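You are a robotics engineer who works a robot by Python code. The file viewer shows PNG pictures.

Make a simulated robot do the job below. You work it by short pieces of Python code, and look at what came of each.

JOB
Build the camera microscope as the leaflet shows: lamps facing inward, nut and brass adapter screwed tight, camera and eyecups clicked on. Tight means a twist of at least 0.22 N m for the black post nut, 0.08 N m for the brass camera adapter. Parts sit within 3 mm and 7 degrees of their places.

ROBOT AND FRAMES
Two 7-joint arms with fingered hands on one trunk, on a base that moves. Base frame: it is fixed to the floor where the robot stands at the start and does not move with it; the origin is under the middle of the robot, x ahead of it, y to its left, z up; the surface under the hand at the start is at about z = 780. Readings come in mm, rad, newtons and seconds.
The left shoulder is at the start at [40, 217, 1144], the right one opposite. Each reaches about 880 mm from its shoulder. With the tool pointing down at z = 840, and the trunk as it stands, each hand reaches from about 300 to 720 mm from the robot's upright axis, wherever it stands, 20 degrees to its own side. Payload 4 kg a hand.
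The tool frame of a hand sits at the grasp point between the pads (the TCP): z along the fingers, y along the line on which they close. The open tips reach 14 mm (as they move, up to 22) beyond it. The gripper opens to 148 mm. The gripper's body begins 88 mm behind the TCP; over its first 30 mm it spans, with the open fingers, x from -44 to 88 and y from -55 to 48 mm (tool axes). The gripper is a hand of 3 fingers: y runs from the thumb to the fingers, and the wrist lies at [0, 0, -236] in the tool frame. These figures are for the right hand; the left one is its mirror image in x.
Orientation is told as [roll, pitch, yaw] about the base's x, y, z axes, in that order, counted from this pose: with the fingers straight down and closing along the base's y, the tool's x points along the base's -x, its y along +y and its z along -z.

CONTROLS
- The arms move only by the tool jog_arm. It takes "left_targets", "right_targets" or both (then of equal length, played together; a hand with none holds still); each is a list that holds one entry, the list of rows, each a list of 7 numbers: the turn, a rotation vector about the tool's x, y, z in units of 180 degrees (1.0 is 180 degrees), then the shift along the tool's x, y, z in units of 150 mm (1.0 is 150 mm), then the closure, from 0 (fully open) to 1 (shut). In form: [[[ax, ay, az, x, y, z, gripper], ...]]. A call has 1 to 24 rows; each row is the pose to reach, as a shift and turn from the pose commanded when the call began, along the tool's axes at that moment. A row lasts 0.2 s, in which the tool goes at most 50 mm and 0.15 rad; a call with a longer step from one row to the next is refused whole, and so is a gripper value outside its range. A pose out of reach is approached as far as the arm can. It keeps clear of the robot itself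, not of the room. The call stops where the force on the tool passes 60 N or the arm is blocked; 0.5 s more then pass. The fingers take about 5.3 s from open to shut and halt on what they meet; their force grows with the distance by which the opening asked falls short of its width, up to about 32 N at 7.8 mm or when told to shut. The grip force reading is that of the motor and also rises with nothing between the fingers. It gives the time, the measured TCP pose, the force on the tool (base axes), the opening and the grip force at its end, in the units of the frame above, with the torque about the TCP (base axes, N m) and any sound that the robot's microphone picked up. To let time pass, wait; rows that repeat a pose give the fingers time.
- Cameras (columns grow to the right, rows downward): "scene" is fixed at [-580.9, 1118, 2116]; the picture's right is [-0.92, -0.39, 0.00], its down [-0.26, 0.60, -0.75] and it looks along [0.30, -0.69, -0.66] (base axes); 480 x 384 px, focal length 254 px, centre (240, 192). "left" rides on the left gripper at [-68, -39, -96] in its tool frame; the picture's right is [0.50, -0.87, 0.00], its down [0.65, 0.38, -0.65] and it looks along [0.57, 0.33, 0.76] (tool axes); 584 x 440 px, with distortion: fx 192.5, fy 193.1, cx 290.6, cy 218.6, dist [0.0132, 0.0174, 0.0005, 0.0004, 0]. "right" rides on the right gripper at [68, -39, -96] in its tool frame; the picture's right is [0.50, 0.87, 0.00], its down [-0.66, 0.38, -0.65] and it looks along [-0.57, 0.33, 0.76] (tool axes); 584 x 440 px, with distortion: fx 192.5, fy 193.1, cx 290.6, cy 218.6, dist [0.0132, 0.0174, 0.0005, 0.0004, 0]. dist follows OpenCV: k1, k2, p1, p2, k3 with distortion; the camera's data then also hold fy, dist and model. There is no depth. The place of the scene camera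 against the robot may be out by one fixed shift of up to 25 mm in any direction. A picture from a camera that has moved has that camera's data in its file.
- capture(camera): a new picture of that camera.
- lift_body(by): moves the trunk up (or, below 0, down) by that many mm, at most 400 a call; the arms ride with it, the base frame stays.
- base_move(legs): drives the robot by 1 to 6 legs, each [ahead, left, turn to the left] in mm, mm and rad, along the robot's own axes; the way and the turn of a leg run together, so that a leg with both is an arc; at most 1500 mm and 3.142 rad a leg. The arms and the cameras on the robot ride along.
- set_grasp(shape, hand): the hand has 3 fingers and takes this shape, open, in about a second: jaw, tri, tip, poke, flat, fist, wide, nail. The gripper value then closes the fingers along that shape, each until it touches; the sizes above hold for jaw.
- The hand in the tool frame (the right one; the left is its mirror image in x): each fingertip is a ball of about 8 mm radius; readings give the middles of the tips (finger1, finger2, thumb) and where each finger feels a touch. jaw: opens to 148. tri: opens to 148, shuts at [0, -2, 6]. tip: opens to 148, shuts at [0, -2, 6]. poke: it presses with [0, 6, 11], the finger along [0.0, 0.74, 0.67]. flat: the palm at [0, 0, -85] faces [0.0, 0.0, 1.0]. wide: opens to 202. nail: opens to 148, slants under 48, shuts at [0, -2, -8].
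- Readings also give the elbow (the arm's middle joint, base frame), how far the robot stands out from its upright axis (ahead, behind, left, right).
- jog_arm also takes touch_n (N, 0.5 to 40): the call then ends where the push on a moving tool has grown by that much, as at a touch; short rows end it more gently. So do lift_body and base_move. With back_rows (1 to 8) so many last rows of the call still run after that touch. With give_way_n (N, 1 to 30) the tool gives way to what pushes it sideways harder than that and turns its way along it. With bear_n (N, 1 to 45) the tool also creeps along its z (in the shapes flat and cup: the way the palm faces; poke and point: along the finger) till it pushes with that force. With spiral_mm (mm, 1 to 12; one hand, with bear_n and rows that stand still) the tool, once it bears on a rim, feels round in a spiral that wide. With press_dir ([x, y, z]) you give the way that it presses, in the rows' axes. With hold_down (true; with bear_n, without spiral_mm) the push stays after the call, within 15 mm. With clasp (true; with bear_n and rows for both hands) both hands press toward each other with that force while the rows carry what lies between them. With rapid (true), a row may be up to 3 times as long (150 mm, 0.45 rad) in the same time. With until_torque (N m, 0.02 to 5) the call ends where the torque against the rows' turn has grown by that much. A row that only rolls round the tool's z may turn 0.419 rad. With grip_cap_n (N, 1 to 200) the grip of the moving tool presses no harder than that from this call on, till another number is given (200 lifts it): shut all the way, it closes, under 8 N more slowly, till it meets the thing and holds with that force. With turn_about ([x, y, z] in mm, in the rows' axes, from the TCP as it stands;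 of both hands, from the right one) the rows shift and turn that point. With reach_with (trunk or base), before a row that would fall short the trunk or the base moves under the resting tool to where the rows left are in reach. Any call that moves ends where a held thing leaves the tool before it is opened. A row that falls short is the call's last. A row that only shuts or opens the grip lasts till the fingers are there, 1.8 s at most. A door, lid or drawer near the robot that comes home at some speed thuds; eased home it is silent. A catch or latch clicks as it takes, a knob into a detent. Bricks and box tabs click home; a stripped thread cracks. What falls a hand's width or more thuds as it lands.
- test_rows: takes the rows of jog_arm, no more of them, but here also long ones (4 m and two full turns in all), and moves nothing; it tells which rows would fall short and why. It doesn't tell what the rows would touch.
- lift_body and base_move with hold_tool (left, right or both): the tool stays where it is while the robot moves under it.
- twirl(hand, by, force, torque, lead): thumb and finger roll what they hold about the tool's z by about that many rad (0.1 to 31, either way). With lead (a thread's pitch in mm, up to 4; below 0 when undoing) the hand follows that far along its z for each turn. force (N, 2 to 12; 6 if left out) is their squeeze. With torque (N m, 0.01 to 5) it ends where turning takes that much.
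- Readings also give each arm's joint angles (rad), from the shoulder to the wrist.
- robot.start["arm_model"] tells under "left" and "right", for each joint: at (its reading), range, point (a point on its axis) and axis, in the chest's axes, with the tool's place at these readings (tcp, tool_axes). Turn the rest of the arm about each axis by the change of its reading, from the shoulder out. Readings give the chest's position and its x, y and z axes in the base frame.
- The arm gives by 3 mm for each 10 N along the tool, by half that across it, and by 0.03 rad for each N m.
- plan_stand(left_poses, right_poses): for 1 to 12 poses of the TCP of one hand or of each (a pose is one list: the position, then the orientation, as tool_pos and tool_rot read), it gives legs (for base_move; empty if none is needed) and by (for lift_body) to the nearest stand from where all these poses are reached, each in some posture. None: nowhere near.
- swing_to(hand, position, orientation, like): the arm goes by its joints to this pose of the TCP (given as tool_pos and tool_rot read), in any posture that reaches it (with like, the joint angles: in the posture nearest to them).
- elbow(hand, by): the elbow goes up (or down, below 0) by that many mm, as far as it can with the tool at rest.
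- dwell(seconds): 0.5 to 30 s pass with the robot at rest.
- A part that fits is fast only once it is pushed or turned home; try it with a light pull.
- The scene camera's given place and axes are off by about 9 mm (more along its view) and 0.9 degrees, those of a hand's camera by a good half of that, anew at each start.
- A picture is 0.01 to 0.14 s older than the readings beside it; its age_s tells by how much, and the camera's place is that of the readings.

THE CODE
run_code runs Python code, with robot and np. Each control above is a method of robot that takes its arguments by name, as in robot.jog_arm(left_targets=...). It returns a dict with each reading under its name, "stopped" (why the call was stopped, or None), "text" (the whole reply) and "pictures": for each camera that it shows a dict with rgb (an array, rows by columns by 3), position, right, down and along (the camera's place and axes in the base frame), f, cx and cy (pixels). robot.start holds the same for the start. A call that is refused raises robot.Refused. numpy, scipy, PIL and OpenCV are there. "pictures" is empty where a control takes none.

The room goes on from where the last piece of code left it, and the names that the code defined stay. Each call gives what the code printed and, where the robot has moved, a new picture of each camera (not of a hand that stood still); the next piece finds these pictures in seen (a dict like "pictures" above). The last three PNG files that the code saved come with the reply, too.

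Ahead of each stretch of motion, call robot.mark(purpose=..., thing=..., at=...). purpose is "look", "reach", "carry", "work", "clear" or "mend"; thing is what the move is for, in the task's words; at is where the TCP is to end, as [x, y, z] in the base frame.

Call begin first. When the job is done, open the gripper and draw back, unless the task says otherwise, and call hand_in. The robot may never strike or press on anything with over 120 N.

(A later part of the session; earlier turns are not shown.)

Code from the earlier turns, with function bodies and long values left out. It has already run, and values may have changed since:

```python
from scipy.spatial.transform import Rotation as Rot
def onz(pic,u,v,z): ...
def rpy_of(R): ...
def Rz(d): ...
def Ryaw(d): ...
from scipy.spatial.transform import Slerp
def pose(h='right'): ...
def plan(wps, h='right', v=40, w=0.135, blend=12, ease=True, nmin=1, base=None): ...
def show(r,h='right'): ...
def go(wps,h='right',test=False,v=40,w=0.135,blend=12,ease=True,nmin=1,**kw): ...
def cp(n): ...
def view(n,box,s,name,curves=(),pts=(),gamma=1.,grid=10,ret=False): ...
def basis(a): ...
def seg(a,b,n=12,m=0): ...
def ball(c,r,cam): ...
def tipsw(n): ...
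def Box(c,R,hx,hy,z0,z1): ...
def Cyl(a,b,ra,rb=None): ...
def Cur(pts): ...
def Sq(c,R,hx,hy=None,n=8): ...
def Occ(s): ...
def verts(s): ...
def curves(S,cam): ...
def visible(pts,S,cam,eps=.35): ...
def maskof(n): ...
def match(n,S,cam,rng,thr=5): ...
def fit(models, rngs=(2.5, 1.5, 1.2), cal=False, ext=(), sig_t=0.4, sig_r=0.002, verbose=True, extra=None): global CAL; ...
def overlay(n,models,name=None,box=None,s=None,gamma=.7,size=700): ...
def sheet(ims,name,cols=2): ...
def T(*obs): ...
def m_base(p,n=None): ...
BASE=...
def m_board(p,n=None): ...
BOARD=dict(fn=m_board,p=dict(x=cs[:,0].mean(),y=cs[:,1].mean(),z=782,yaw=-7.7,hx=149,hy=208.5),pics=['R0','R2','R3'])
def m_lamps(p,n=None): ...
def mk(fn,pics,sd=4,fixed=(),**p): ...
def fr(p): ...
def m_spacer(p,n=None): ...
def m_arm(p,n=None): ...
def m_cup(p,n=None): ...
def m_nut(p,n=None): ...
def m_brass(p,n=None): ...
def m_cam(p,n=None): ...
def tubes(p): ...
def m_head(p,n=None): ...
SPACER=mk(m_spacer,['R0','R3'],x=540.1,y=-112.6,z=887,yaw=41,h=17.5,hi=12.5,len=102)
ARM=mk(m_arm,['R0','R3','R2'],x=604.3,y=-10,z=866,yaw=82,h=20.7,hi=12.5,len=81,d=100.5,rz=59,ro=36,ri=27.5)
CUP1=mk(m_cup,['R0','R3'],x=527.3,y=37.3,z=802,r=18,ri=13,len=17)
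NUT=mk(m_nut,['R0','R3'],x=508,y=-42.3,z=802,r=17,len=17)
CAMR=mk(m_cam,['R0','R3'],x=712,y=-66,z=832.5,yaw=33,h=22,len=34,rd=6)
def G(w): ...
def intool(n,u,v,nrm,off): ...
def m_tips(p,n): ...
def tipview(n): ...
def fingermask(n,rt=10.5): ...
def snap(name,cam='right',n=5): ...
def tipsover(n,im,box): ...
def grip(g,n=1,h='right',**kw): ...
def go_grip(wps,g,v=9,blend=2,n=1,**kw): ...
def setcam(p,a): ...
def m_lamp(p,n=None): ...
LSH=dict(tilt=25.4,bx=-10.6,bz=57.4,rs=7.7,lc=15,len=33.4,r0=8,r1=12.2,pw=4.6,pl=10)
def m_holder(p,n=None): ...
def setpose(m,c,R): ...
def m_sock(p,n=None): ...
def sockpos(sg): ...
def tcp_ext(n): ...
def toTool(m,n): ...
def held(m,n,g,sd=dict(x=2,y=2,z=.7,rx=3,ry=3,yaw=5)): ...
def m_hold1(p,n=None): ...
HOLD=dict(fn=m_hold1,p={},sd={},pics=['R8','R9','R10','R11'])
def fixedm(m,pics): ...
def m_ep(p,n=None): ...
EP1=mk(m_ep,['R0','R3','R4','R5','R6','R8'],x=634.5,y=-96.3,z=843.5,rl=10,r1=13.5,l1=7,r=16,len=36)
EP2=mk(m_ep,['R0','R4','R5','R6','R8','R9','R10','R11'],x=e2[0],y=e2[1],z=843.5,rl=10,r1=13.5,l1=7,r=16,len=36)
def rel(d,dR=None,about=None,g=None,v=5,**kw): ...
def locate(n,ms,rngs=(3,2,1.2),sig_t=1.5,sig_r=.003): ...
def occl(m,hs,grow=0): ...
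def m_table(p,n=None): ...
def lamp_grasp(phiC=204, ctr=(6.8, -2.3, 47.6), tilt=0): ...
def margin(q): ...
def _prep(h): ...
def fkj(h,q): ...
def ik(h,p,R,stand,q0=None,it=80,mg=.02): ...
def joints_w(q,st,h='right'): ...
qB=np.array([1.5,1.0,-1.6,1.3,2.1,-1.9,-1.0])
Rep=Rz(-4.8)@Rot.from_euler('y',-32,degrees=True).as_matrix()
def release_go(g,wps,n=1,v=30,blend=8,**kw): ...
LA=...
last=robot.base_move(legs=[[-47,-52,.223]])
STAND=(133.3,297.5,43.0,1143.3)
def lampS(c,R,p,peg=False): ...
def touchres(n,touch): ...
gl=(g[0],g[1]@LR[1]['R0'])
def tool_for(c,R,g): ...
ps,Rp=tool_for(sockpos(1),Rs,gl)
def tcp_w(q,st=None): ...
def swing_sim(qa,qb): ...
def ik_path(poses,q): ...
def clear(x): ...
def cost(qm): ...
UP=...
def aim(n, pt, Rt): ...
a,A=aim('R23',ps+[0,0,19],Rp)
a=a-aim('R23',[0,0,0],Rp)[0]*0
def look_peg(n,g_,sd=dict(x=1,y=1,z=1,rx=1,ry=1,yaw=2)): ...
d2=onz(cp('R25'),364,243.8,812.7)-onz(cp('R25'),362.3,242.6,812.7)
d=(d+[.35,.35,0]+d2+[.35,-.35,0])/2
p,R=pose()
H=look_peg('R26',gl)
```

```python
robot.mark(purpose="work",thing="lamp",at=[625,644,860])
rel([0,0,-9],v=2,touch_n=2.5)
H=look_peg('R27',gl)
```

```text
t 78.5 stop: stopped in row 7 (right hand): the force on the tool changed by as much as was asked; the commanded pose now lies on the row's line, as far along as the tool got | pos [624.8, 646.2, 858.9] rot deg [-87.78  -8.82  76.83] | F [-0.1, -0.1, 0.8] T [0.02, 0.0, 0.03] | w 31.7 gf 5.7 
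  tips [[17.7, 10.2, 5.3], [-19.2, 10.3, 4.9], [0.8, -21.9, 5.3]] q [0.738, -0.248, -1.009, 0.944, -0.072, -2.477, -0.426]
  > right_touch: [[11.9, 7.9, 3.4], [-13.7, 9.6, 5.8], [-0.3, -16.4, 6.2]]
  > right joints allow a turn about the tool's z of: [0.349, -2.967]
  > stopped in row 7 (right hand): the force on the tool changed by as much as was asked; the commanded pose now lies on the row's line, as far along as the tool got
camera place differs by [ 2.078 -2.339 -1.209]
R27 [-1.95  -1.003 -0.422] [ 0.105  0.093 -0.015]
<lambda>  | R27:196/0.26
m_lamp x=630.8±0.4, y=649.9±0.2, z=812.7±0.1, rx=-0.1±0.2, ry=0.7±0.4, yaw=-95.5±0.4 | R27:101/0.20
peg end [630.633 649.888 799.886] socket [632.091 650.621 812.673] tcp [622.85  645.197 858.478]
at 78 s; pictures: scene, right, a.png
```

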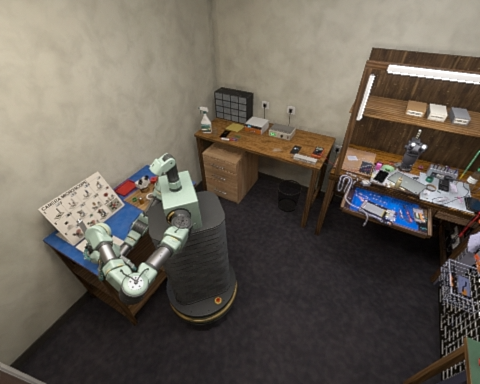

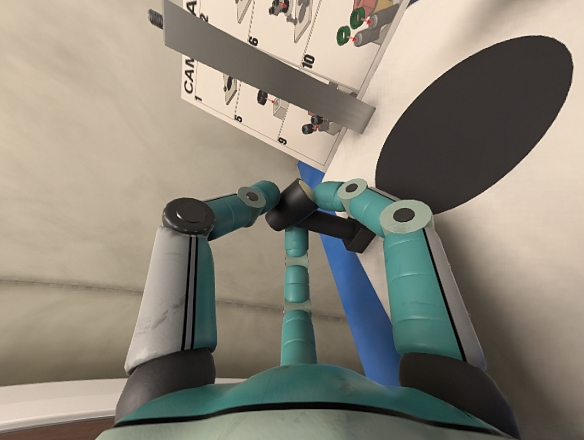

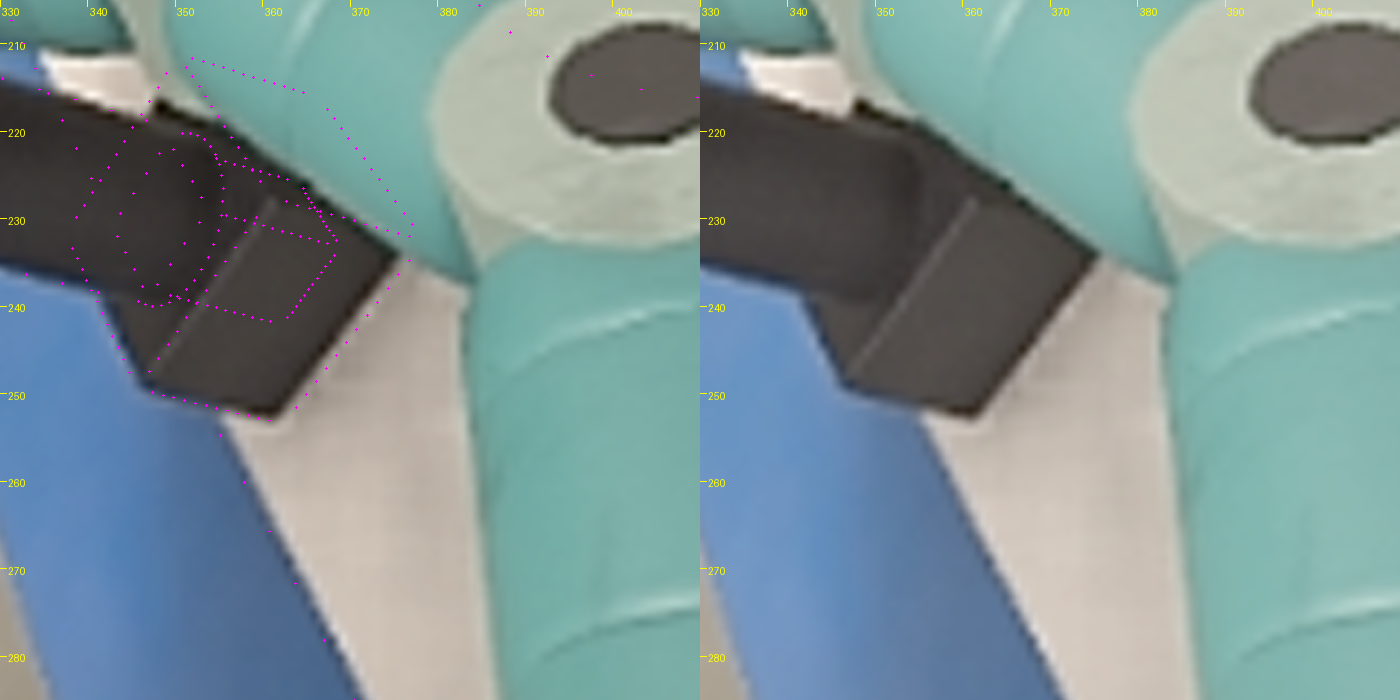

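```python
p,R=pose()
robot.mark(purpose="clear",thing="lamp",at=[575,655,890])
release_go(G(48),[(p-25*R[:,2]+[0,0,2],R,None),(p-50*R[:,2]+[0,0,30],R,None)],v=18)
snap('R28')
LB=dict(fn=m_lamp,p=dict(LSH,id=0,peg=0,x=632.1,y=650.6,z=812.7,rx=0,ry=0,yaw=-94.8),sd=dict(x=2,y=2,z=2,rx=3,ry=3,yaw=5),pics=['R28']);LA['p'].update(LSH)
locate('R28',[occl(BASE,[LB])]);fit([LB])
BASE['pics']=['R1','R2','R12','R13','R15','R16','R23','R24','R27','R28'];BASE['p'].update(st=11,sr=4);BASE['p0'].update(sr=4);BASE['sd']['sr']=1
fit([BASE],rngs=(2,1.5,1.2),ext=BASE['pics'],sig_t=1,sig_r=.003)
sheet([overlay('R28',[BASE,LB],box=(250,100,450,300)),overlay('R27',[BASE],box=(135,0,215,80))],'a.png')
p,R=pose();qn=np.array(last['right_joint angles'])
W=[((560,600,960),Slerp([0,1],Rot.from_matrix([R,Ryaw(75)]))(.45).as_matrix(),G(66)),((570,400,980),Ryaw(75),None),((545,-60,955),Ryaw(45),None),((546,-116,912),Ryaw(41.5),None)]
Q=ik_path(plan(W)[0],qn)
for q_,e in Q[::3]+Q[-1:]: print(q_,round(e,1),joints_w(q_,STAND)[3],round(clear(joints_w(q_,STAND)[3])))
go(W,test=True)
```

```text
t 81.7 stop: None | pos [578.3, 655.4, 886.9] rot deg [-87.66  -8.82  76.83] | F [-0.2, -0.3, 0.7] T [-0.01, 0.0, 0.01] | w 46.6 gf 0.0 
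  tips [[27.6, 15.3, 6.9], [-28.0, 15.9, 6.0], [0.1, -31.4, 6.3]] q [0.777, -0.291, -1.119, 1.004, 0.302, -2.847, -0.162]
  > right hand out of reach, approached as far as the arm can: row 7 (row 7: the arm would meet the robot's body; short by 4.0 mm and 0.0 rad)
  > right joints allow a turn about the tool's z of: [0.0, -2.793]
camera place differs by [ 1.054 -2.286 -0.923]
R28 [-1.597  1.254 -0.777] [-0.078 -0.094 -0.27 ]
<lambda>  | R28:282/0.31
m_lamp x=630.3±0.8, y=650.0±0.3, z=813.1±0.2, rx=-0.9±0.3, ry=0.3±0.9, yaw=-97.5±0.7 | R28:105/0.14
R1 [-0.04  -0.671 -0.085] [ 0.203 -0.126  0.067]
R2 [-0.813 -0.091 -0.137] [ 0.063 -0.112 -0.145]
R12 [2.418 0.26  0.032] [0.33  0.035 0.083]
R13 [ 0.841  0.119 -0.127] [ 0.433  0.13  -0.028]
R15 [ 1.729 -0.127  1.175] [ 0.273  0.089 -0.008]
R16 [ 0.891 -0.04   0.203] [ 0.267 -0.115 -0.048]
R23 [-1.687  0.158 -1.135] [ 0.    -0.239  0.053]
R24 [-0.949  0.852 -0.085] [ 0.052 -0.044 -0.181]
R27 [-1.42  -1.311  0.163] [0.089 0.167 0.077]
R28 [-0.943  0.814 -0.21 ] [-0.061 -0.05  -0.171]
m_base x=626.7±0.3, y=578.7±0.3, z=798.4±0.3, yaw=-4.8±0.1, dx=15.0±0.1, hx=118.9±0.1, hy=89.4±0.0, rd=44.9±0.0, so=10.7±0.0, sh=14.7±0.1, si=5.2±0.1, ph=12.0±0.0, pz=177.5±0.1, st=11.6±0.1, sr=3.7±0.0 | R1:586/0.20 R2:345/0.19 R12:242/0.19 R13:239/0.20 R15:295/0.20 R16:294/0.20 R23:166/0.21 R24:226/0.20 R27:219/0.20 R28:282/0.24
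[ 0.759 -0.288 -1.077  1.065  0.285 -2.842 -0.222] 0.0 [404. 430. 907.] 264
[ 0.65  -0.353 -0.726  1.498  0.167 -2.841 -0.66 ] 0.0 [375. 424. 891.] 270
[ 0.577 -0.381 -0.439  1.877  0.248 -2.842 -1.016] 53.1 [362. 415. 880.] 268
[ 0.5   -0.381 -0.092  2.147  0.371 -2.842 -1.339] 125.6 [356. 397. 863.] 255
[ 1.459 -0.381  1.168  2.083 -0.366 -2.842 -2.5  ] 127.9 [ 491.  485. 1118.] 266
[ 1.349 -0.381  0.998  2.482 -0.518 -2.842 -2.77 ] 98.7 [ 486.  483. 1085.] 257
[ 1.29  -0.042  1.075  2.493 -0.544 -2.842 -2.982] 25.2 [ 580.  401. 1058.] 218
[ 1.171  0.236  1.219  2.493 -0.359 -2.842 -2.982] 62.1 [ 627.  306. 1019.] 157
[ 1.101  0.655  1.464  2.142 -0.209 -2.842 -2.982] 42.6 [ 658.  153. 1025.] 100
[ 1.008  0.724  1.585  2.086 -0.108 -2.842 -2.982] 28.3 [ 649.  120. 1009.] 84
27 rows: right hand would fall short: row 2, 3, 4, 5, 6, 7, 8, 9, 10, 11, 12, 13, 14 (row 2: the arm would meet the robot's body; short by 26.0 mm and 0.192 rad; another posture of the arm reaches the last pose; with reach_with the robot looks for a place from which the rows are in reach)
right fingertips at the last pose, as now bent (base frame): [[514.0, -122.0, 904.0], [556.0, -85.0, 905.0], [567.0, -140.0, 905.0]]
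at 82 s; pictures: scene, right, a.png
```

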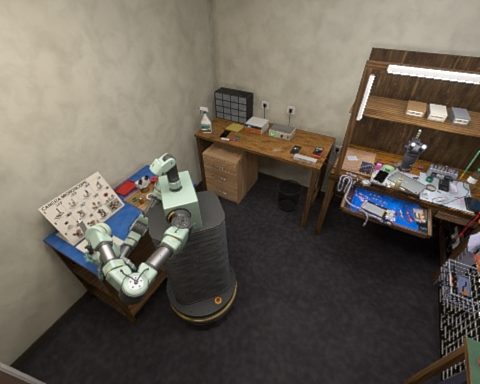

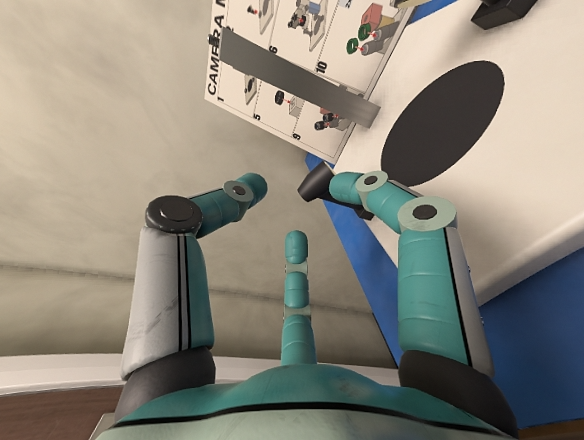

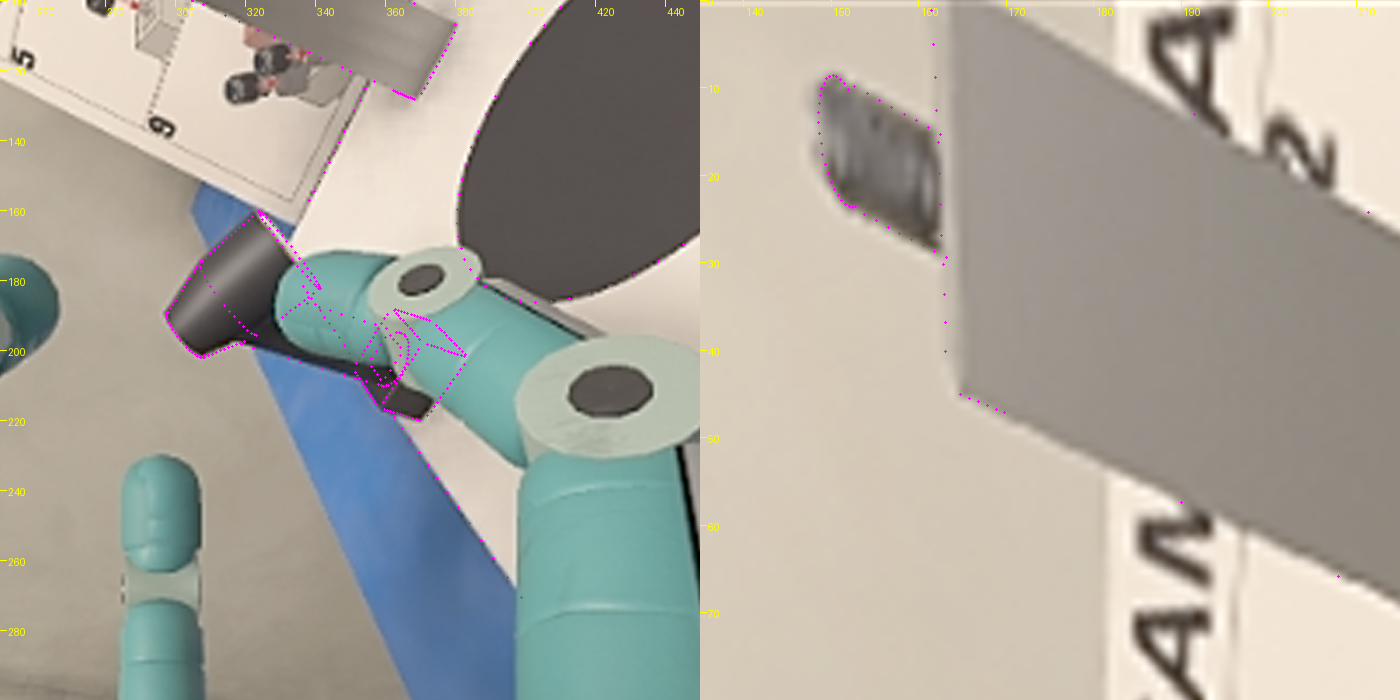

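```python
qe,e=ik('right',(590,480,1020),Ryaw(80),STAND,np.array([1.6,.6,-1.5,1.9,2.1,-2,-.7]));print(qe,e)
swing_sim(qn,qe)
qv=qn+(qe-qn)*.25;
pv,Rv=tcp_w(qv);qv,e=ik('right',(590,680,980),Rv,STAND,qv);print(qv,e);swing_sim(qn,qv);swing_sim(qv,qe)
off=p-tcp_w(qn)[0];print(off)
W=[(tcp_w(q_)[0]+off,tcp_w(q_)[1],G(66)) for q_ in np.r_[np.linspace(qn,qv,4)[1:],np.linspace(qv,qe,7)[1:]]]+[((545,-60,965),Ryaw(45),None),((546,-116,912),Ryaw(41.5),None)]
Q=ik_path(plan(W)[0],qn)
for q_,e in Q[::3]+Q[-1:]: print(q_,round(e,1),joints_w(q_,STAND)[3],round(clear(joints_w(q_,STAND)[3])))
go(W,test=True)
```

```text
[ 1.854  0.684 -1.608  1.879  2.496 -2.013 -0.348] 0.04191378276115835
0.0 [579. 654. 891.] [ 0.97 -0.22 -0.04] dev 0 elbow [405. 433. 910.] wrist [350. 706. 899.]
0.12 [630. 665. 892.] [ 0.97 -0.15 -0.21] dev 52 elbow [462. 429. 937.] wrist [403. 702. 941.]
0.25 [667. 672. 899.] [ 0.93 -0.07 -0.37] dev 91 elbow [515. 418. 972.] wrist [449. 690. 987.]
0.38 [690. 669. 912.] [ 0.85 -0.01 -0.53] dev 114 elbow [ 561.  401. 1014.] wrist [ 490.  671. 1036.]
0.5 [698. 654. 928.] [ 0.74  0.04 -0.67] dev 121 elbow [ 600.  377. 1060.] wrist [ 523.  644. 1085.]
0.62 [692. 625. 946.] [ 0.6   0.06 -0.8 ] dev 113 elbow [ 630.  345. 1107.] wrist [ 550.  612. 1133.]
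0.75 [671. 584. 966.] [ 0.43  0.05 -0.9 ] dev 89 elbow [ 650.  306. 1153.] wrist [ 570.  573. 1179.]
0.88 [637. 534. 991.] [ 0.23  0.03 -0.97] dev 51 elbow [ 662.  262. 1194.] wrist [ 583.  528. 1220.]
1.0 [ 590.  480. 1020.] [-0.  0. -1.] dev 0 elbow [ 665.  212. 1229.] wrist [ 590.  480. 1256.]
[ 0.879 -0.313 -0.834  1.363  0.41  -2.829 -0.525] 0.06682805579513788
0.0 [579. 654. 891.] [ 0.97 -0.22 -0.04] dev 0 elbow [405. 433. 910.] wrist [350. 706. 899.]
0.12 [580. 658. 900.] [ 0.97 -0.22 -0.09] dev 2 elbow [408. 436. 914.] wrist [351. 709. 920.]
0.25 [582. 662. 910.] [ 0.97 -0.21 -0.13] dev 3 elbow [410. 438. 919.] wrist [353. 711. 942.]
0.38 [583. 666. 921.] [ 0.96 -0.19 -0.18] dev 4 elbow [412. 441. 923.] wrist [356. 711. 963.]
0.5 [584. 670. 932.] [ 0.96 -0.17 -0.22] dev 4 elbow [414. 443. 927.] wrist [358. 711. 984.]
0.62 [586. 673. 943.] [ 0.95 -0.15 -0.26] dev 4 elbow [416. 446. 931.] wrist [ 361.  709. 1005.]
0.75 [587. 676. 955.] [ 0.94 -0.13 -0.3 ] dev 3 elbow [418. 448. 935.] wrist [ 365.  706. 1026.]
0.88 [588. 678. 967.] [ 0.93 -0.1  -0.34] dev 2 elbow [420. 450. 939.] wrist [ 368.  703. 1047.]
1.0 [590. 680. 980.] [ 0.93 -0.07 -0.37] dev 0 elbow [422. 452. 943.] wrist [ 372.  698. 1068.]
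0.0 [590. 680. 980.] [ 0.93 -0.07 -0.37] dev 0 elbow [422. 452. 943.] wrist [ 372.  698. 1068.]
0.12 [613. 706. 990.] [ 0.9   0.09 -0.43] dev 36 elbow [475. 444. 969.] wrist [ 401.  685. 1091.]
0.25 [628. 718. 997.] [ 0.84  0.21 -0.5 ] dev 56 elbow [ 523.  430. 1002.] wrist [ 430.  668. 1115.]
0.38 [ 638.  714. 1000.] [ 0.76  0.28 -0.59] dev 62 elbow [ 565.  410. 1040.] wrist [ 458.  648. 1139.]
0.5 [ 644.  692. 1000.] [ 0.66  0.29 -0.69] dev 59 elbow [ 601.  382. 1082.] wrist [ 488.  624. 1163.]
0.62 [645. 652. 998.] [ 0.55  0.24 -0.8 ] dev 57 elbow [ 629.  348. 1124.] wrist [ 516.  595. 1187.]
0.75 [638. 600. 999.] [ 0.4   0.16 -0.9 ] dev 48 elbow [ 649.  308. 1164.] wrist [ 543.  562. 1211.]
0.88 [ 621.  540. 1005.] [ 0.22  0.07 -0.97] dev 31 elbow [ 661.  262. 1199.] wrist [ 568.  523. 1235.]
1.0 [ 590.  480. 1020.] [-0.  0. -1.] dev 0 elbow [ 665.  212. 1229.] wrist [ 590.  480. 1256.]
[-0.913  1.637 -3.814]
[ 0.792 -0.295 -1.098  1.033  0.329 -2.842 -0.195] 0.0 [407. 436. 915.] 269
[ 0.897 -0.293 -0.864  1.356  0.48  -2.833 -0.481] 0.1 [430. 451. 947.] 278
[ 1.049 -0.081 -0.873  1.535  0.795 -2.529 -0.72 ] 0.0 [513. 426. 982.] 240
[ 0.899 -0.381 -0.13   1.695  0.694 -2.836 -1.259] 0.0 [424. 462. 959.] 292
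[ 0.949 -0.381  0.226  1.619  0.57  -2.842 -1.445] 112.4 [439. 463. 970.] 289
[ 1.55  -0.381  1.201  1.637 -0.084 -2.842 -1.917] 133.5 [ 492.  485. 1149.] 281
[ 1.461 -0.381  1.062  2.278 -0.551 -2.842 -2.699] 70.3 [ 490.  486. 1122.] 269
[ 1.365 -0.225  0.971  2.493 -0.635 -2.842 -2.928] 2.0 [ 534.  452. 1088.] 231
[ 1.278  0.076  1.078  2.493 -0.523 -2.842 -2.982] 43.2 [ 605.  367. 1055.] 228
[ 1.231  0.477  1.273  2.251 -0.377 -2.842 -2.982] 56.7 [ 661.  228. 1050.] 134
[ 1.041  0.706  1.543  2.102 -0.143 -2.842 -2.982] 33.3 [ 653.  129. 1015.] 90
[ 1.008  0.724  1.585  2.086 -0.108 -2.842 -2.982] 28.3 [ 649.  120. 1009.] 84
32 rows: right hand would fall short: row 5, 6, 7, 8, 9, 10, 11, 12, 13, 14, 15, 16 (row 5: the arm would meet the robot's body; short by 7.0 mm and 0.035 rad; another posture of the arm reaches the last pose; with reach_with the robot looks for a place from which the rows are in reach)
right fingertips at the last pose, as now bent (base frame): [[514.0, -122.0, 904.0], [556.0, -85.0, 905.0], [567.0, -140.0, 905.0]]
at 82 s; pictures: scene
```

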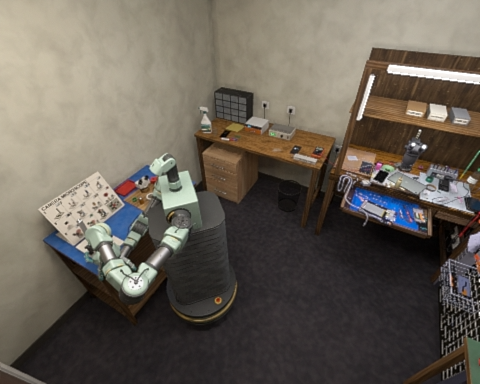

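```python
def zto(R,z):
    z=np.array(z,float);z/=np.linalg.norm(z);ax=np.cross(R[:,2],z);return Rot.from_rotvec(ax/np.linalg.norm(ax)*np.arccos(R[:,2]@z)).as_matrix()@R
Ra=zto(R,[.97,.05,-.12]);Rb_=zto(Ra,[.72,.5,-.45]);Rc=zto(Rb_,[.3,.42,-.85]);Rd=zto(Rc,[0,0,-1]);print(np.degrees(rpy_of(Rd)))
W=[((595,675,935),Ra,G(66)),((640,730,985),Rb_,None),((615,620,985),Rc,None),((590,400,975),Ryaw(80),None),((545,-60,955),Ryaw(45),None),((546,-116,912),Ryaw(41.5),None)]
Q=ik_path(plan(W)[0],qn)
for q_,e in Q[::3]+Q[-1:]: print(q_,round(e,1),joints_w(q_,STAND)[3],round(clear(joints_w(q_,STAND)[3])))
go(W,test=True);go(W[:4],test=True)
```

```text
[  0.      0.    110.593]
[ 0.788 -0.264 -1.148  1.067  0.33  -2.83  -0.205] 0.0 [415. 429. 910.] 260
[ 0.931 -0.059 -1.246  1.504  0.545 -2.683 -0.44 ] 0.0 [495. 406. 936.] 226
[ 1.153  0.136 -1.269  1.692  0.793 -2.263 -0.661] 0.0 [ 574.  382. 1005.] 217
[ 1.211  0.299 -1.1    1.855  1.24  -2.207 -0.78 ] 0.0 [ 616.  338. 1033.] 191
[ 1.284  0.474 -1.017  1.941  1.826 -2.293 -0.673] 0.0 [ 650.  285. 1065.] 175
[ 1.457  0.705 -1.195  2.075  2.261 -2.293 -0.285] 0.0 [ 675.  211. 1123.] 200
[ 1.538  0.967 -1.289  2.211  2.516 -2.241 -0.122] 0.0 [ 675.  116. 1146.] 221
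[ 1.517  1.332 -1.247  2.452  2.546 -2.187 -0.121] 0.0 [ 633.  -10. 1148.] 223
[ 1.605  1.771 -1.341  2.493  2.556 -2.159 -0.378] 11.5 [ 527. -130. 1149.] 224
[ 1.667  2.191 -1.385  2.458  2.542 -2.236 -0.64 ] 0.0 [ 389. -192. 1130.] 229
[ 1.79   2.44  -1.469  2.236  2.485 -2.384 -0.89 ] 0.0 [ 302. -196. 1089.] 249
[ 1.878  2.486 -1.534  2.15   2.416 -2.432 -0.967] 0.0 [ 291. -190. 1062.] 242
33 rows: right hand would fall short: row 13, 14, 15 (row 13: joint 4 at its end (1 is at the shoulder); short by 68.0 mm and 0.087 rad; another posture of the arm reaches the last pose; with reach_with the robot looks for a place from which the rows are in reach)
right fingertips at the last pose, as now bent (base frame): [[514.0, -122.0, 904.0], [556.0, -85.0, 905.0], [567.0, -140.0, 905.0]]
19 rows: every row is in reach
right fingertips at the last pose, as now bent (base frame): [[569.0, 375.0, 969.0], [579.0, 430.0, 969.0], [622.0, 394.0, 969.0]]
at 82 s; pictures: scene
```

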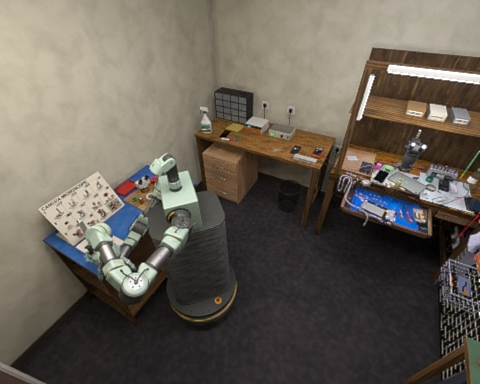

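```python
sp=SPACER['p'];SC=np.array([sp['x'],sp['y'],sp['z']]);Rg=Ryaw(sp['yaw']);pg=SC-4.5*Rg[:,1]+[0,0,-2];print(pg)
W=[((595,675,935),Ra,G(62)),((640,730,985),Rb_,None),((615,620,985),Rc,None),((615,400,975),Ryaw(80),None),((630,120,965),Ryaw(60),None),(pg+[10,25,70],Ryaw(43),None),(pg+[0,0,30],Rg,None)]
t=go(W,test=True,blend=20)
if 'every row' in t['text']:
    robot.mark(purpose="reach",thing="blue spacer",at=pg.tolist())
    go(W,v=45,w=.14,blend=20);print(last['right_elbow'])
    snap('R29');HOLD['pics']=[];locate('R29',[SPACER,BOARD,CAMR,EP1,EP2,ARM,CUP1,HOLD])
    tipsover('R29',overlay('R29',[SPACER,BOARD,CAMR,EP1,EP2,ARM,CUP1,NUT],box=(100,40,500,340),size=1300),(100,40,500,340)).save('a.png')
```

```text
[ 545.381 -115.198  884.015]
33 rows: every row is in reach
right fingertips at the last pose, as now bent (base frame): [[514.0, -122.0, 906.0], [556.0, -85.0, 907.0], [566.0, -139.0, 907.0]]
t 90.0 stop: None | pos [545.5, -115.1, 912.1] rot deg [ 0.17 -0.4  41.48] | F [-0.1, -0.6, -0.3] T [0.0, 0.02, 0.03] | w 60.8 gf 0.2 
  tips [[33.2, 19.4, 5.7], [-33.6, 20.6, 6.4], [0.3, -38.5, 6.3]] q [1.724, 2.499, -1.55, 2.157, 2.278, -2.142, -1.145]
  > right joints allow a turn about the tool's z of: [5.585, -2.269]
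[279.7, -198.4, 1104.9]
R29 [1.933 0.055 0.213] [ 0.134  0.059 -0.002]
m_spacer  | R29:140/0.12
m_board  | R29:103/0.11
m_cam  | R29:13/0.10
m_ep  | R29:45/0.61
m_ep  | R29:195/0.20
m_arm  | R29:112/0.10
m_cup  | R29:134/0.11
m_hold1  | R29:157/0.20
at 90 s; pictures: scene, right, a.png
```

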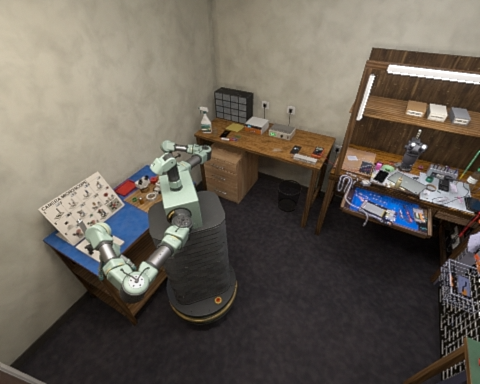

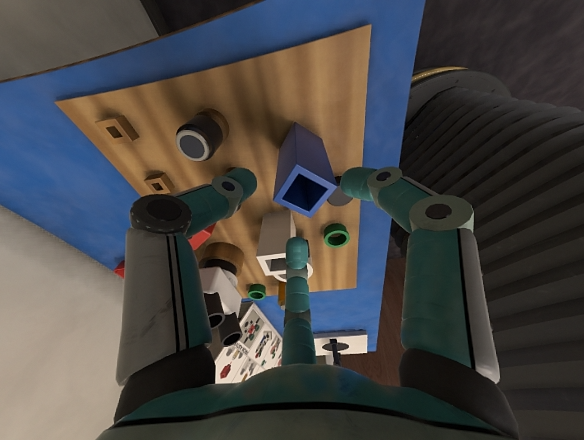

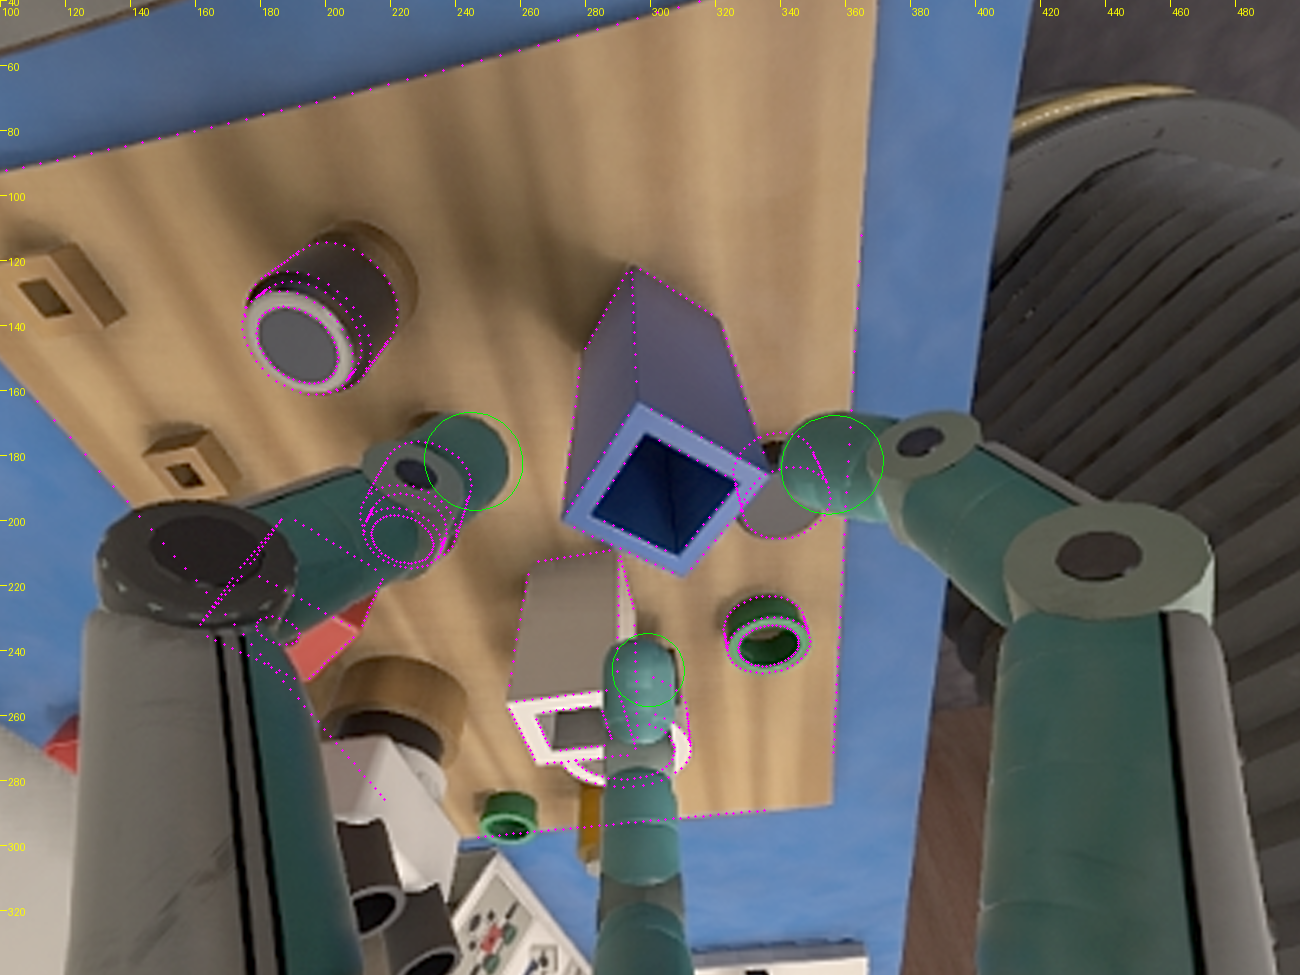

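```python
pg=SC-3.5*Rg[:,1]+[0,0,-3]
a,A=aim('R29',pg,Rg)
go_grip([(a+[0,0,14],A,G(54)),(a,A,None)],1,n=2,v=10,grip_cap_n=7)
snap('R30');locate('R30',[BOARD,EP2,ARM,CUP1,HOLD])
H=dict(fn=m_spacer,p=dict(SPACER['p'],rx=0,ry=0),pics=['R30'],sd=dict(x=3,y=3,z=1,rx=3,ry=3,yaw=5));fit([H],rngs=(4,3,2,1.2));g=toTool(H,'R30');print(g[0])
tipsover('R30',overlay('R30',[H,BOARD],box=(220,110,380,270),size=900),(220,110,380,270)).save('a.png')
```

```text
t 93.0 stop: None | pos [543.1, -113.6, 883.5] rot deg [-0.17 -0.23 41.42] | F [0.3, -1.3, -0.3] T [-0.02, 0.02, 0.0] | w 34.9 gf 7.0 
  tips [[23.9, 13.3, 6.1], [-23.4, 12.9, 5.9], [-0.1, -22.0, 5.6]] q [1.81, 2.522, -1.644, 2.171, 2.189, -2.147, -1.15]
  > right_mean force: [-0.42, 0.33, -0.23]
  > right_touch: [[18.4, 11.7, 6.5], [-17.8, 13.9, 6.8], [-0.3, -16.3, 5.7]]
  > right joints allow a turn about the tool's z of: [5.76, -2.269]
R30 [ 0.833 -0.454 -0.558] [0.01  0.087 0.06 ]
m_board  | R30:102/0.11
m_ep  | R30:191/0.19
m_arm  | R30:65/0.19
m_cup  | R30:131/0.11
m_hold1  | R30:169/0.20
m_spacer x=542.6±0.1, y=-111.9±0.2, z=886.7±0.2, rx=-0.4±0.1, ry=-0.4±0.1, yaw=41.2±0.2 | R30:106/0.10
[-0.419  2.471 -3.719]
at 93 s; pictures: scene, right, a.png
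```

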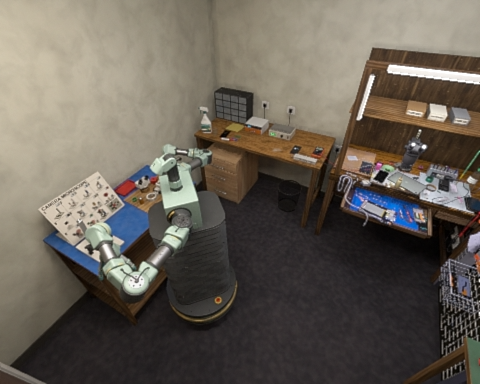

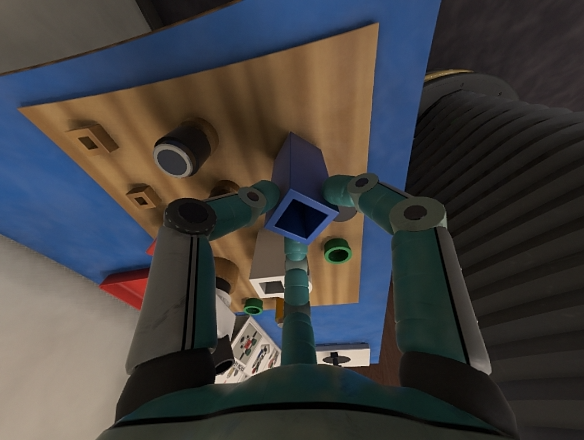

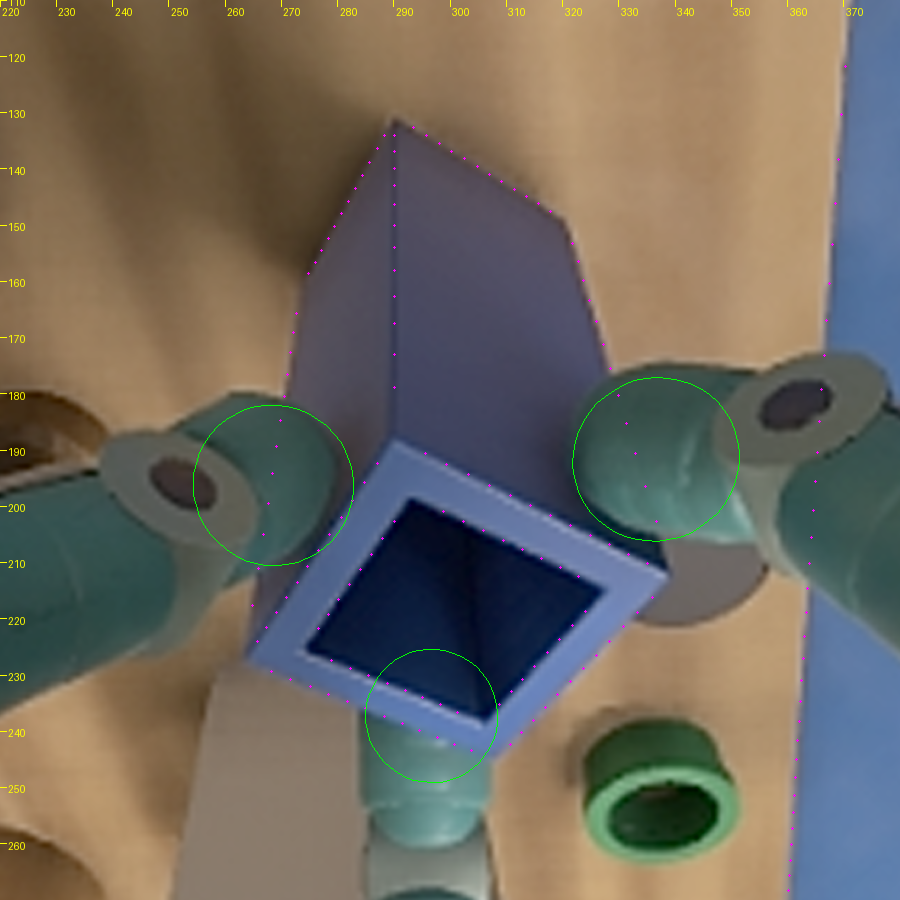

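```python
def postpos(): b=BASE['p'];return np.array([b['x'],b['y'],b['z']+b['pz']])+Rz(b['yaw'])@[100,0,0]
PP=postpos();YB=BASE['p']['yaw']
robot.mark(purpose="carry",thing="blue spacer",at=[PP[0],PP[1],900])
p,R=pose();r=go([(p+[0,0,18],R,None)],v=8)
snap('R31');H=held(H,'R31',g);fit([H],rngs=(3,2,1.2));g2=toTool(H,'R31');print(g2[0],np.degrees(Rot.from_matrix(g2[1]@g[1].T).as_rotvec()))
if not r['stopped'] and np.linalg.norm(g2[0]-g[0])<2:
    g=g2
    pt,Rt=tool_for(PP+[0,0,100+22],Rz(YB+90),g);print(pt,np.degrees(rpy_of(Rt)))
    W=[(p+[15,20,125],R,None),((635,120,1065),Ryaw(58),None),(pt+[-10,-50,22],Rt,None),(pt,None,None)]
    t=go(W+[(pt-[0,0,190],None,None)],test=True)
    if 'every row' in t['text']:
        go(W,v=40,blend=18)
        snap('R32');H=held(H,'R32',g);locate('R32',[occl(BASE,[H,LA,LB]),LA,LB]);H=held(H,'R32',g);fit([H],rngs=(3,2,1.2));g=toTool(H,'R32');print(g[0])
        c,R,L=fr(H['p']);print('bottom',L(0,0,-100),'post',PP)
        sheet([overlay('R32',[BASE,LA,LB],box=(200,60,420,280)),overlay('R32',[H],box=(230,115,370,255))],'a.png')
```

```text
t 94.5 stop: None | pos [542.3, -113.9, 900.7] rot deg [-0.06  0.52 41.37] | F [-0.4, -0.4, -1.1] T [-0.06, 0.04, 0.0] | w 34.9 gf 6.7 
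  tips [[24.7, 12.9, 5.6], [-23.4, 12.9, 5.9], [-0.1, -22.0, 5.6]] q [1.742, 2.506, -1.587, 2.173, 2.241, -2.138, -1.14]
  > right_touch: [[18.1, 13.0, 6.6], [-18.1, 12.5, 6.3], [0.4, -16.7, 5.0]]
  > right joints allow a turn about the tool's z of: [5.76, -2.269]
camera place differs by [-1.613 -1.589  1.162]
m_spacer x=540.8±0.1, y=-111.6±0.2, z=904.6±0.2, rx=-1.0±0.1, ry=0.0±0.1, yaw=41.7±0.2 | R31:107/0.12
[-0.323  2.721 -3.875] [ 0.191 -0.06  -0.549]
[ 728.997  569.78  1094.012] [ 0.643 -0.127 84.887]
28 rows: right hand would fall short: row 11, 12, 13, 14 (row 11: joint 1, 2 at its end (1 is at the shoulder); short by 68.0 mm and 0.035 rad; another posture of the arm reaches the last pose; with reach_with the robot looks for a place from which the rows are in reach)
right fingertips at the last pose, as now bent (base frame): [[713.0, 547.0, 900.0], [718.0, 595.0, 900.0], [750.0, 568.0, 901.0]]
at 95 s; pictures: scene, right
```

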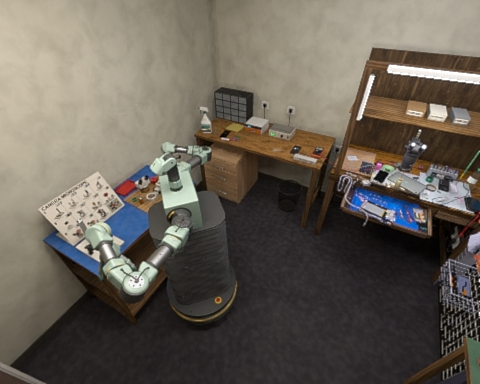

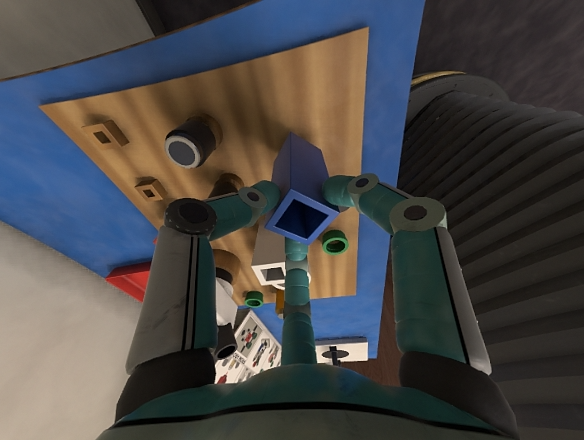

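```python
for zc in (1243,1290):
    st=STAND[:3]+(zc,);print(zc)
    for nm,p_,R_ in (('cup2',(725,163,800),Ryaw(70)),('cup1',(529,40,800),Ryaw(70)),('cup1up',(529,40,900),Ryaw(70)),('nut',(510,-42,800),Ryaw(50)),('ep2',(626,-160,835),Ryaw(50)),('cam',(715,-63,820),Ryaw(50)),('mid',(640,150,1065),Ryaw(60)),('post',(726,570,1110),Ryaw(85)),('postlow',(726,570,900),Ryaw(85)),('top',(637,578,1110),Ryaw(85)),('ep',(560,615,1070),Rep@Ryaw(90))):
        q2,e=ik('right',p_,R_,st,qB,mg=.05);print('  ',nm,q2,round(e,1),joints_w(q2,st)[3])
```

```text
1243
   cup2 [ 1.022  1.393 -1.644  1.753  1.656 -1.168 -1.289] 0.0 [ 611.  -38. 1193.]
   cup1 [ 1.007  1.772 -2.137  2.304  0.926 -0.869 -0.915] 0.0 [ 523. -133. 1255.]
   cup1up [ 1.412  2.107 -2.013  2.463  1.554 -1.366 -1.234] 7.6 [ 416. -185. 1256.]
   nut [ 1.179  2.005 -2.347  2.196  1.    -0.713 -0.984] 0.1 [ 447. -173. 1275.]
   ep2 [ 1.356  2.084 -2.142  1.649  1.888 -0.947 -1.935] 0.0 [ 422. -183. 1260.]
   cam [ 1.122  1.766 -1.935  1.573  1.924 -0.899 -1.714] 0.1 [ 528. -129. 1252.]
   mid [ 1.781  1.683 -1.544  2.277  2.493 -2.21  -0.477] 0.0 [ 553. -109. 1242.]
   post [ 1.74   0.432 -1.568  1.057  2.401 -2.122 -0.941] 0.0 [ 645.  306. 1303.]
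   postlow [ 1.37   0.429 -1.543  1.049  1.97  -1.725 -1.148] 0.0 [ 644.  306. 1177.]
   top [ 1.777  0.443 -1.601  1.395  2.435 -2.047 -0.659] 0.0 [ 645.  300. 1315.]
   ep [ 1.827  0.126 -1.828  1.69   2.148 -2.134 -0.05 ] 0.0 [ 584.  396. 1331.]
1290
   cup2 [ 0.925  1.316 -1.651  1.646  1.592 -1.043 -1.333] 0.0 [ 618.  -21. 1216.]
   cup1 [ 0.862  1.619 -2.137  2.184  0.709 -0.752 -0.727] 0.1 [ 558. -104. 1273.]
   cup1up [ 1.156  1.946 -2.069  2.418  1.207 -1.063 -1.094] 0.1 [ 473. -161. 1321.]
   nut [ 1.146  1.803 -2.509  2.082  0.647 -0.542 -0.637] 0.0 [ 505. -145. 1296.]
   ep2 [ 1.279  1.934 -2.316  1.558  1.949 -0.656 -2.058] 0.0 [ 469. -164. 1302.]
   cam [ 0.981  1.65  -1.973  1.473  1.972 -0.696 -1.817] 0.0 [ 556. -107. 1281.]
   mid [ 1.633  1.703 -1.591  2.295  2.24  -1.969 -0.629] 0.0 [ 548. -114. 1289.]
   post [ 1.655  0.451 -1.558  1.104  2.297 -2.031 -0.97 ] 0.0 [ 651.  302. 1321.]
   postlow [ 1.292  0.394 -1.539  0.966  1.891 -1.634 -1.228] 0.0 [ 634.  313. 1197.]
   top [ 1.687  0.457 -1.597  1.434  2.321 -1.972 -0.679] 0.1 [ 651.  299. 1331.]
   ep [ 1.728  0.121 -1.852  1.692  2.04  -2.107 -0.029] 0.0 [ 588.  402. 1342.]
at 95 s; pictures: none, as the robot has not moved
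```

```python
last=robot.lift_body(by=115);show(last)
def upd_stand():
    global STAND
    x,y,h=last['robot x, y, heading'];STAND=(x,y,np.degrees(h),last['chest position'][2])
upd_stand();p,R=pose()
W=[((640,110,1050),Ryaw(58),None),(pt+[-10,-50,22],Rt,None),(pt,None,None)]
t=go(W+[(pt-[0,0,190],None,None)],test=True)
if 'every row' in t['text'] and not last['stopped']:
    go(W,v=42,blend=18)
    snap('R32');H=held(H,'R32',g);locate('R32',[occl(BASE,[H,LA,LB]),LA,LB]);H=held(H,'R32',g);fit([H],rngs=(3,2,1.2));g=toTool(H,'R32');print(g[0])
    c,R,L=fr(H['p']);print('bottom',L(0,0,-100),'post',PP)
    sheet([overlay('R32',[BASE,LA,LB],box=(200,60,420,280)),overlay('R32',[H],box=(230,115,370,255))],'a.png')
```

```text
t 96.6 stop: None | pos [541.8, -112.5, 1015.2] rot deg [-0.06  0.52 41.37] | F [0.5, 0.4, -1.9] T [0.0, 0.01, 0.02] | w 34.9 gf 6.9 
  tips [[23.0, 13.0, 5.3], [-23.4, 12.9, 5.9], [-0.1, -22.0, 5.6]] q [1.756, 2.508, -1.59, 2.171, 2.244, -2.154, -1.133]
  > right_touch: [[17.6, 12.7, 6.8], [-17.5, 12.8, 5.4], [-0.3, -16.1, 5.1]]
25 rows: every row is in reach
right fingertips at the last pose, as now bent (base frame): [[715.0, 547.0, 901.0], [719.0, 593.0, 901.0], [752.0, 566.0, 902.0]]
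t 101.7 stop: None | pos [727.6, 570.0, 1096.5] rot deg [ 0.34 -0.06 85.2 ] | F [0.1, 1.0, -1.3] T [0.01, 0.03, -0.01] | w 33.6 gf 6.6 
  tips [[23.0, 13.2, 5.7], [-24.8, 13.8, 5.9], [-0.1, -22.0, 5.6]] q [1.613, 0.457, -1.382, 1.119, 2.299, -2.208, -0.862]
  > right_touch: [[18.3, 13.4, 5.5], [-18.3, 13.8, 6.0], [-0.4, -14.6, 4.6]]
  > right joints allow a turn about the tool's z of: [4.363, -2.443]
R32 [ 1.149 -0.236 -0.308] [-0.003  0.127 -0.014]
<lambda>  | R32:308/0.11
m_lamp  | R32:175/0.20
m_lamp  | R32:9/0.31
m_spacer x=725.6±0.1, y=570.6±0.1, z=1099.8±0.2, rx=-0.4±0.1, ry=-0.1±0.1, yaw=85.5±0.2 | R32:103/0.12
[-0.601  3.27  -3.62 ]
bottom [725.67  569.868 999.842] post [726.358 570.332 975.918]
at 102 s; pictures: scene, right, left, a.png
```

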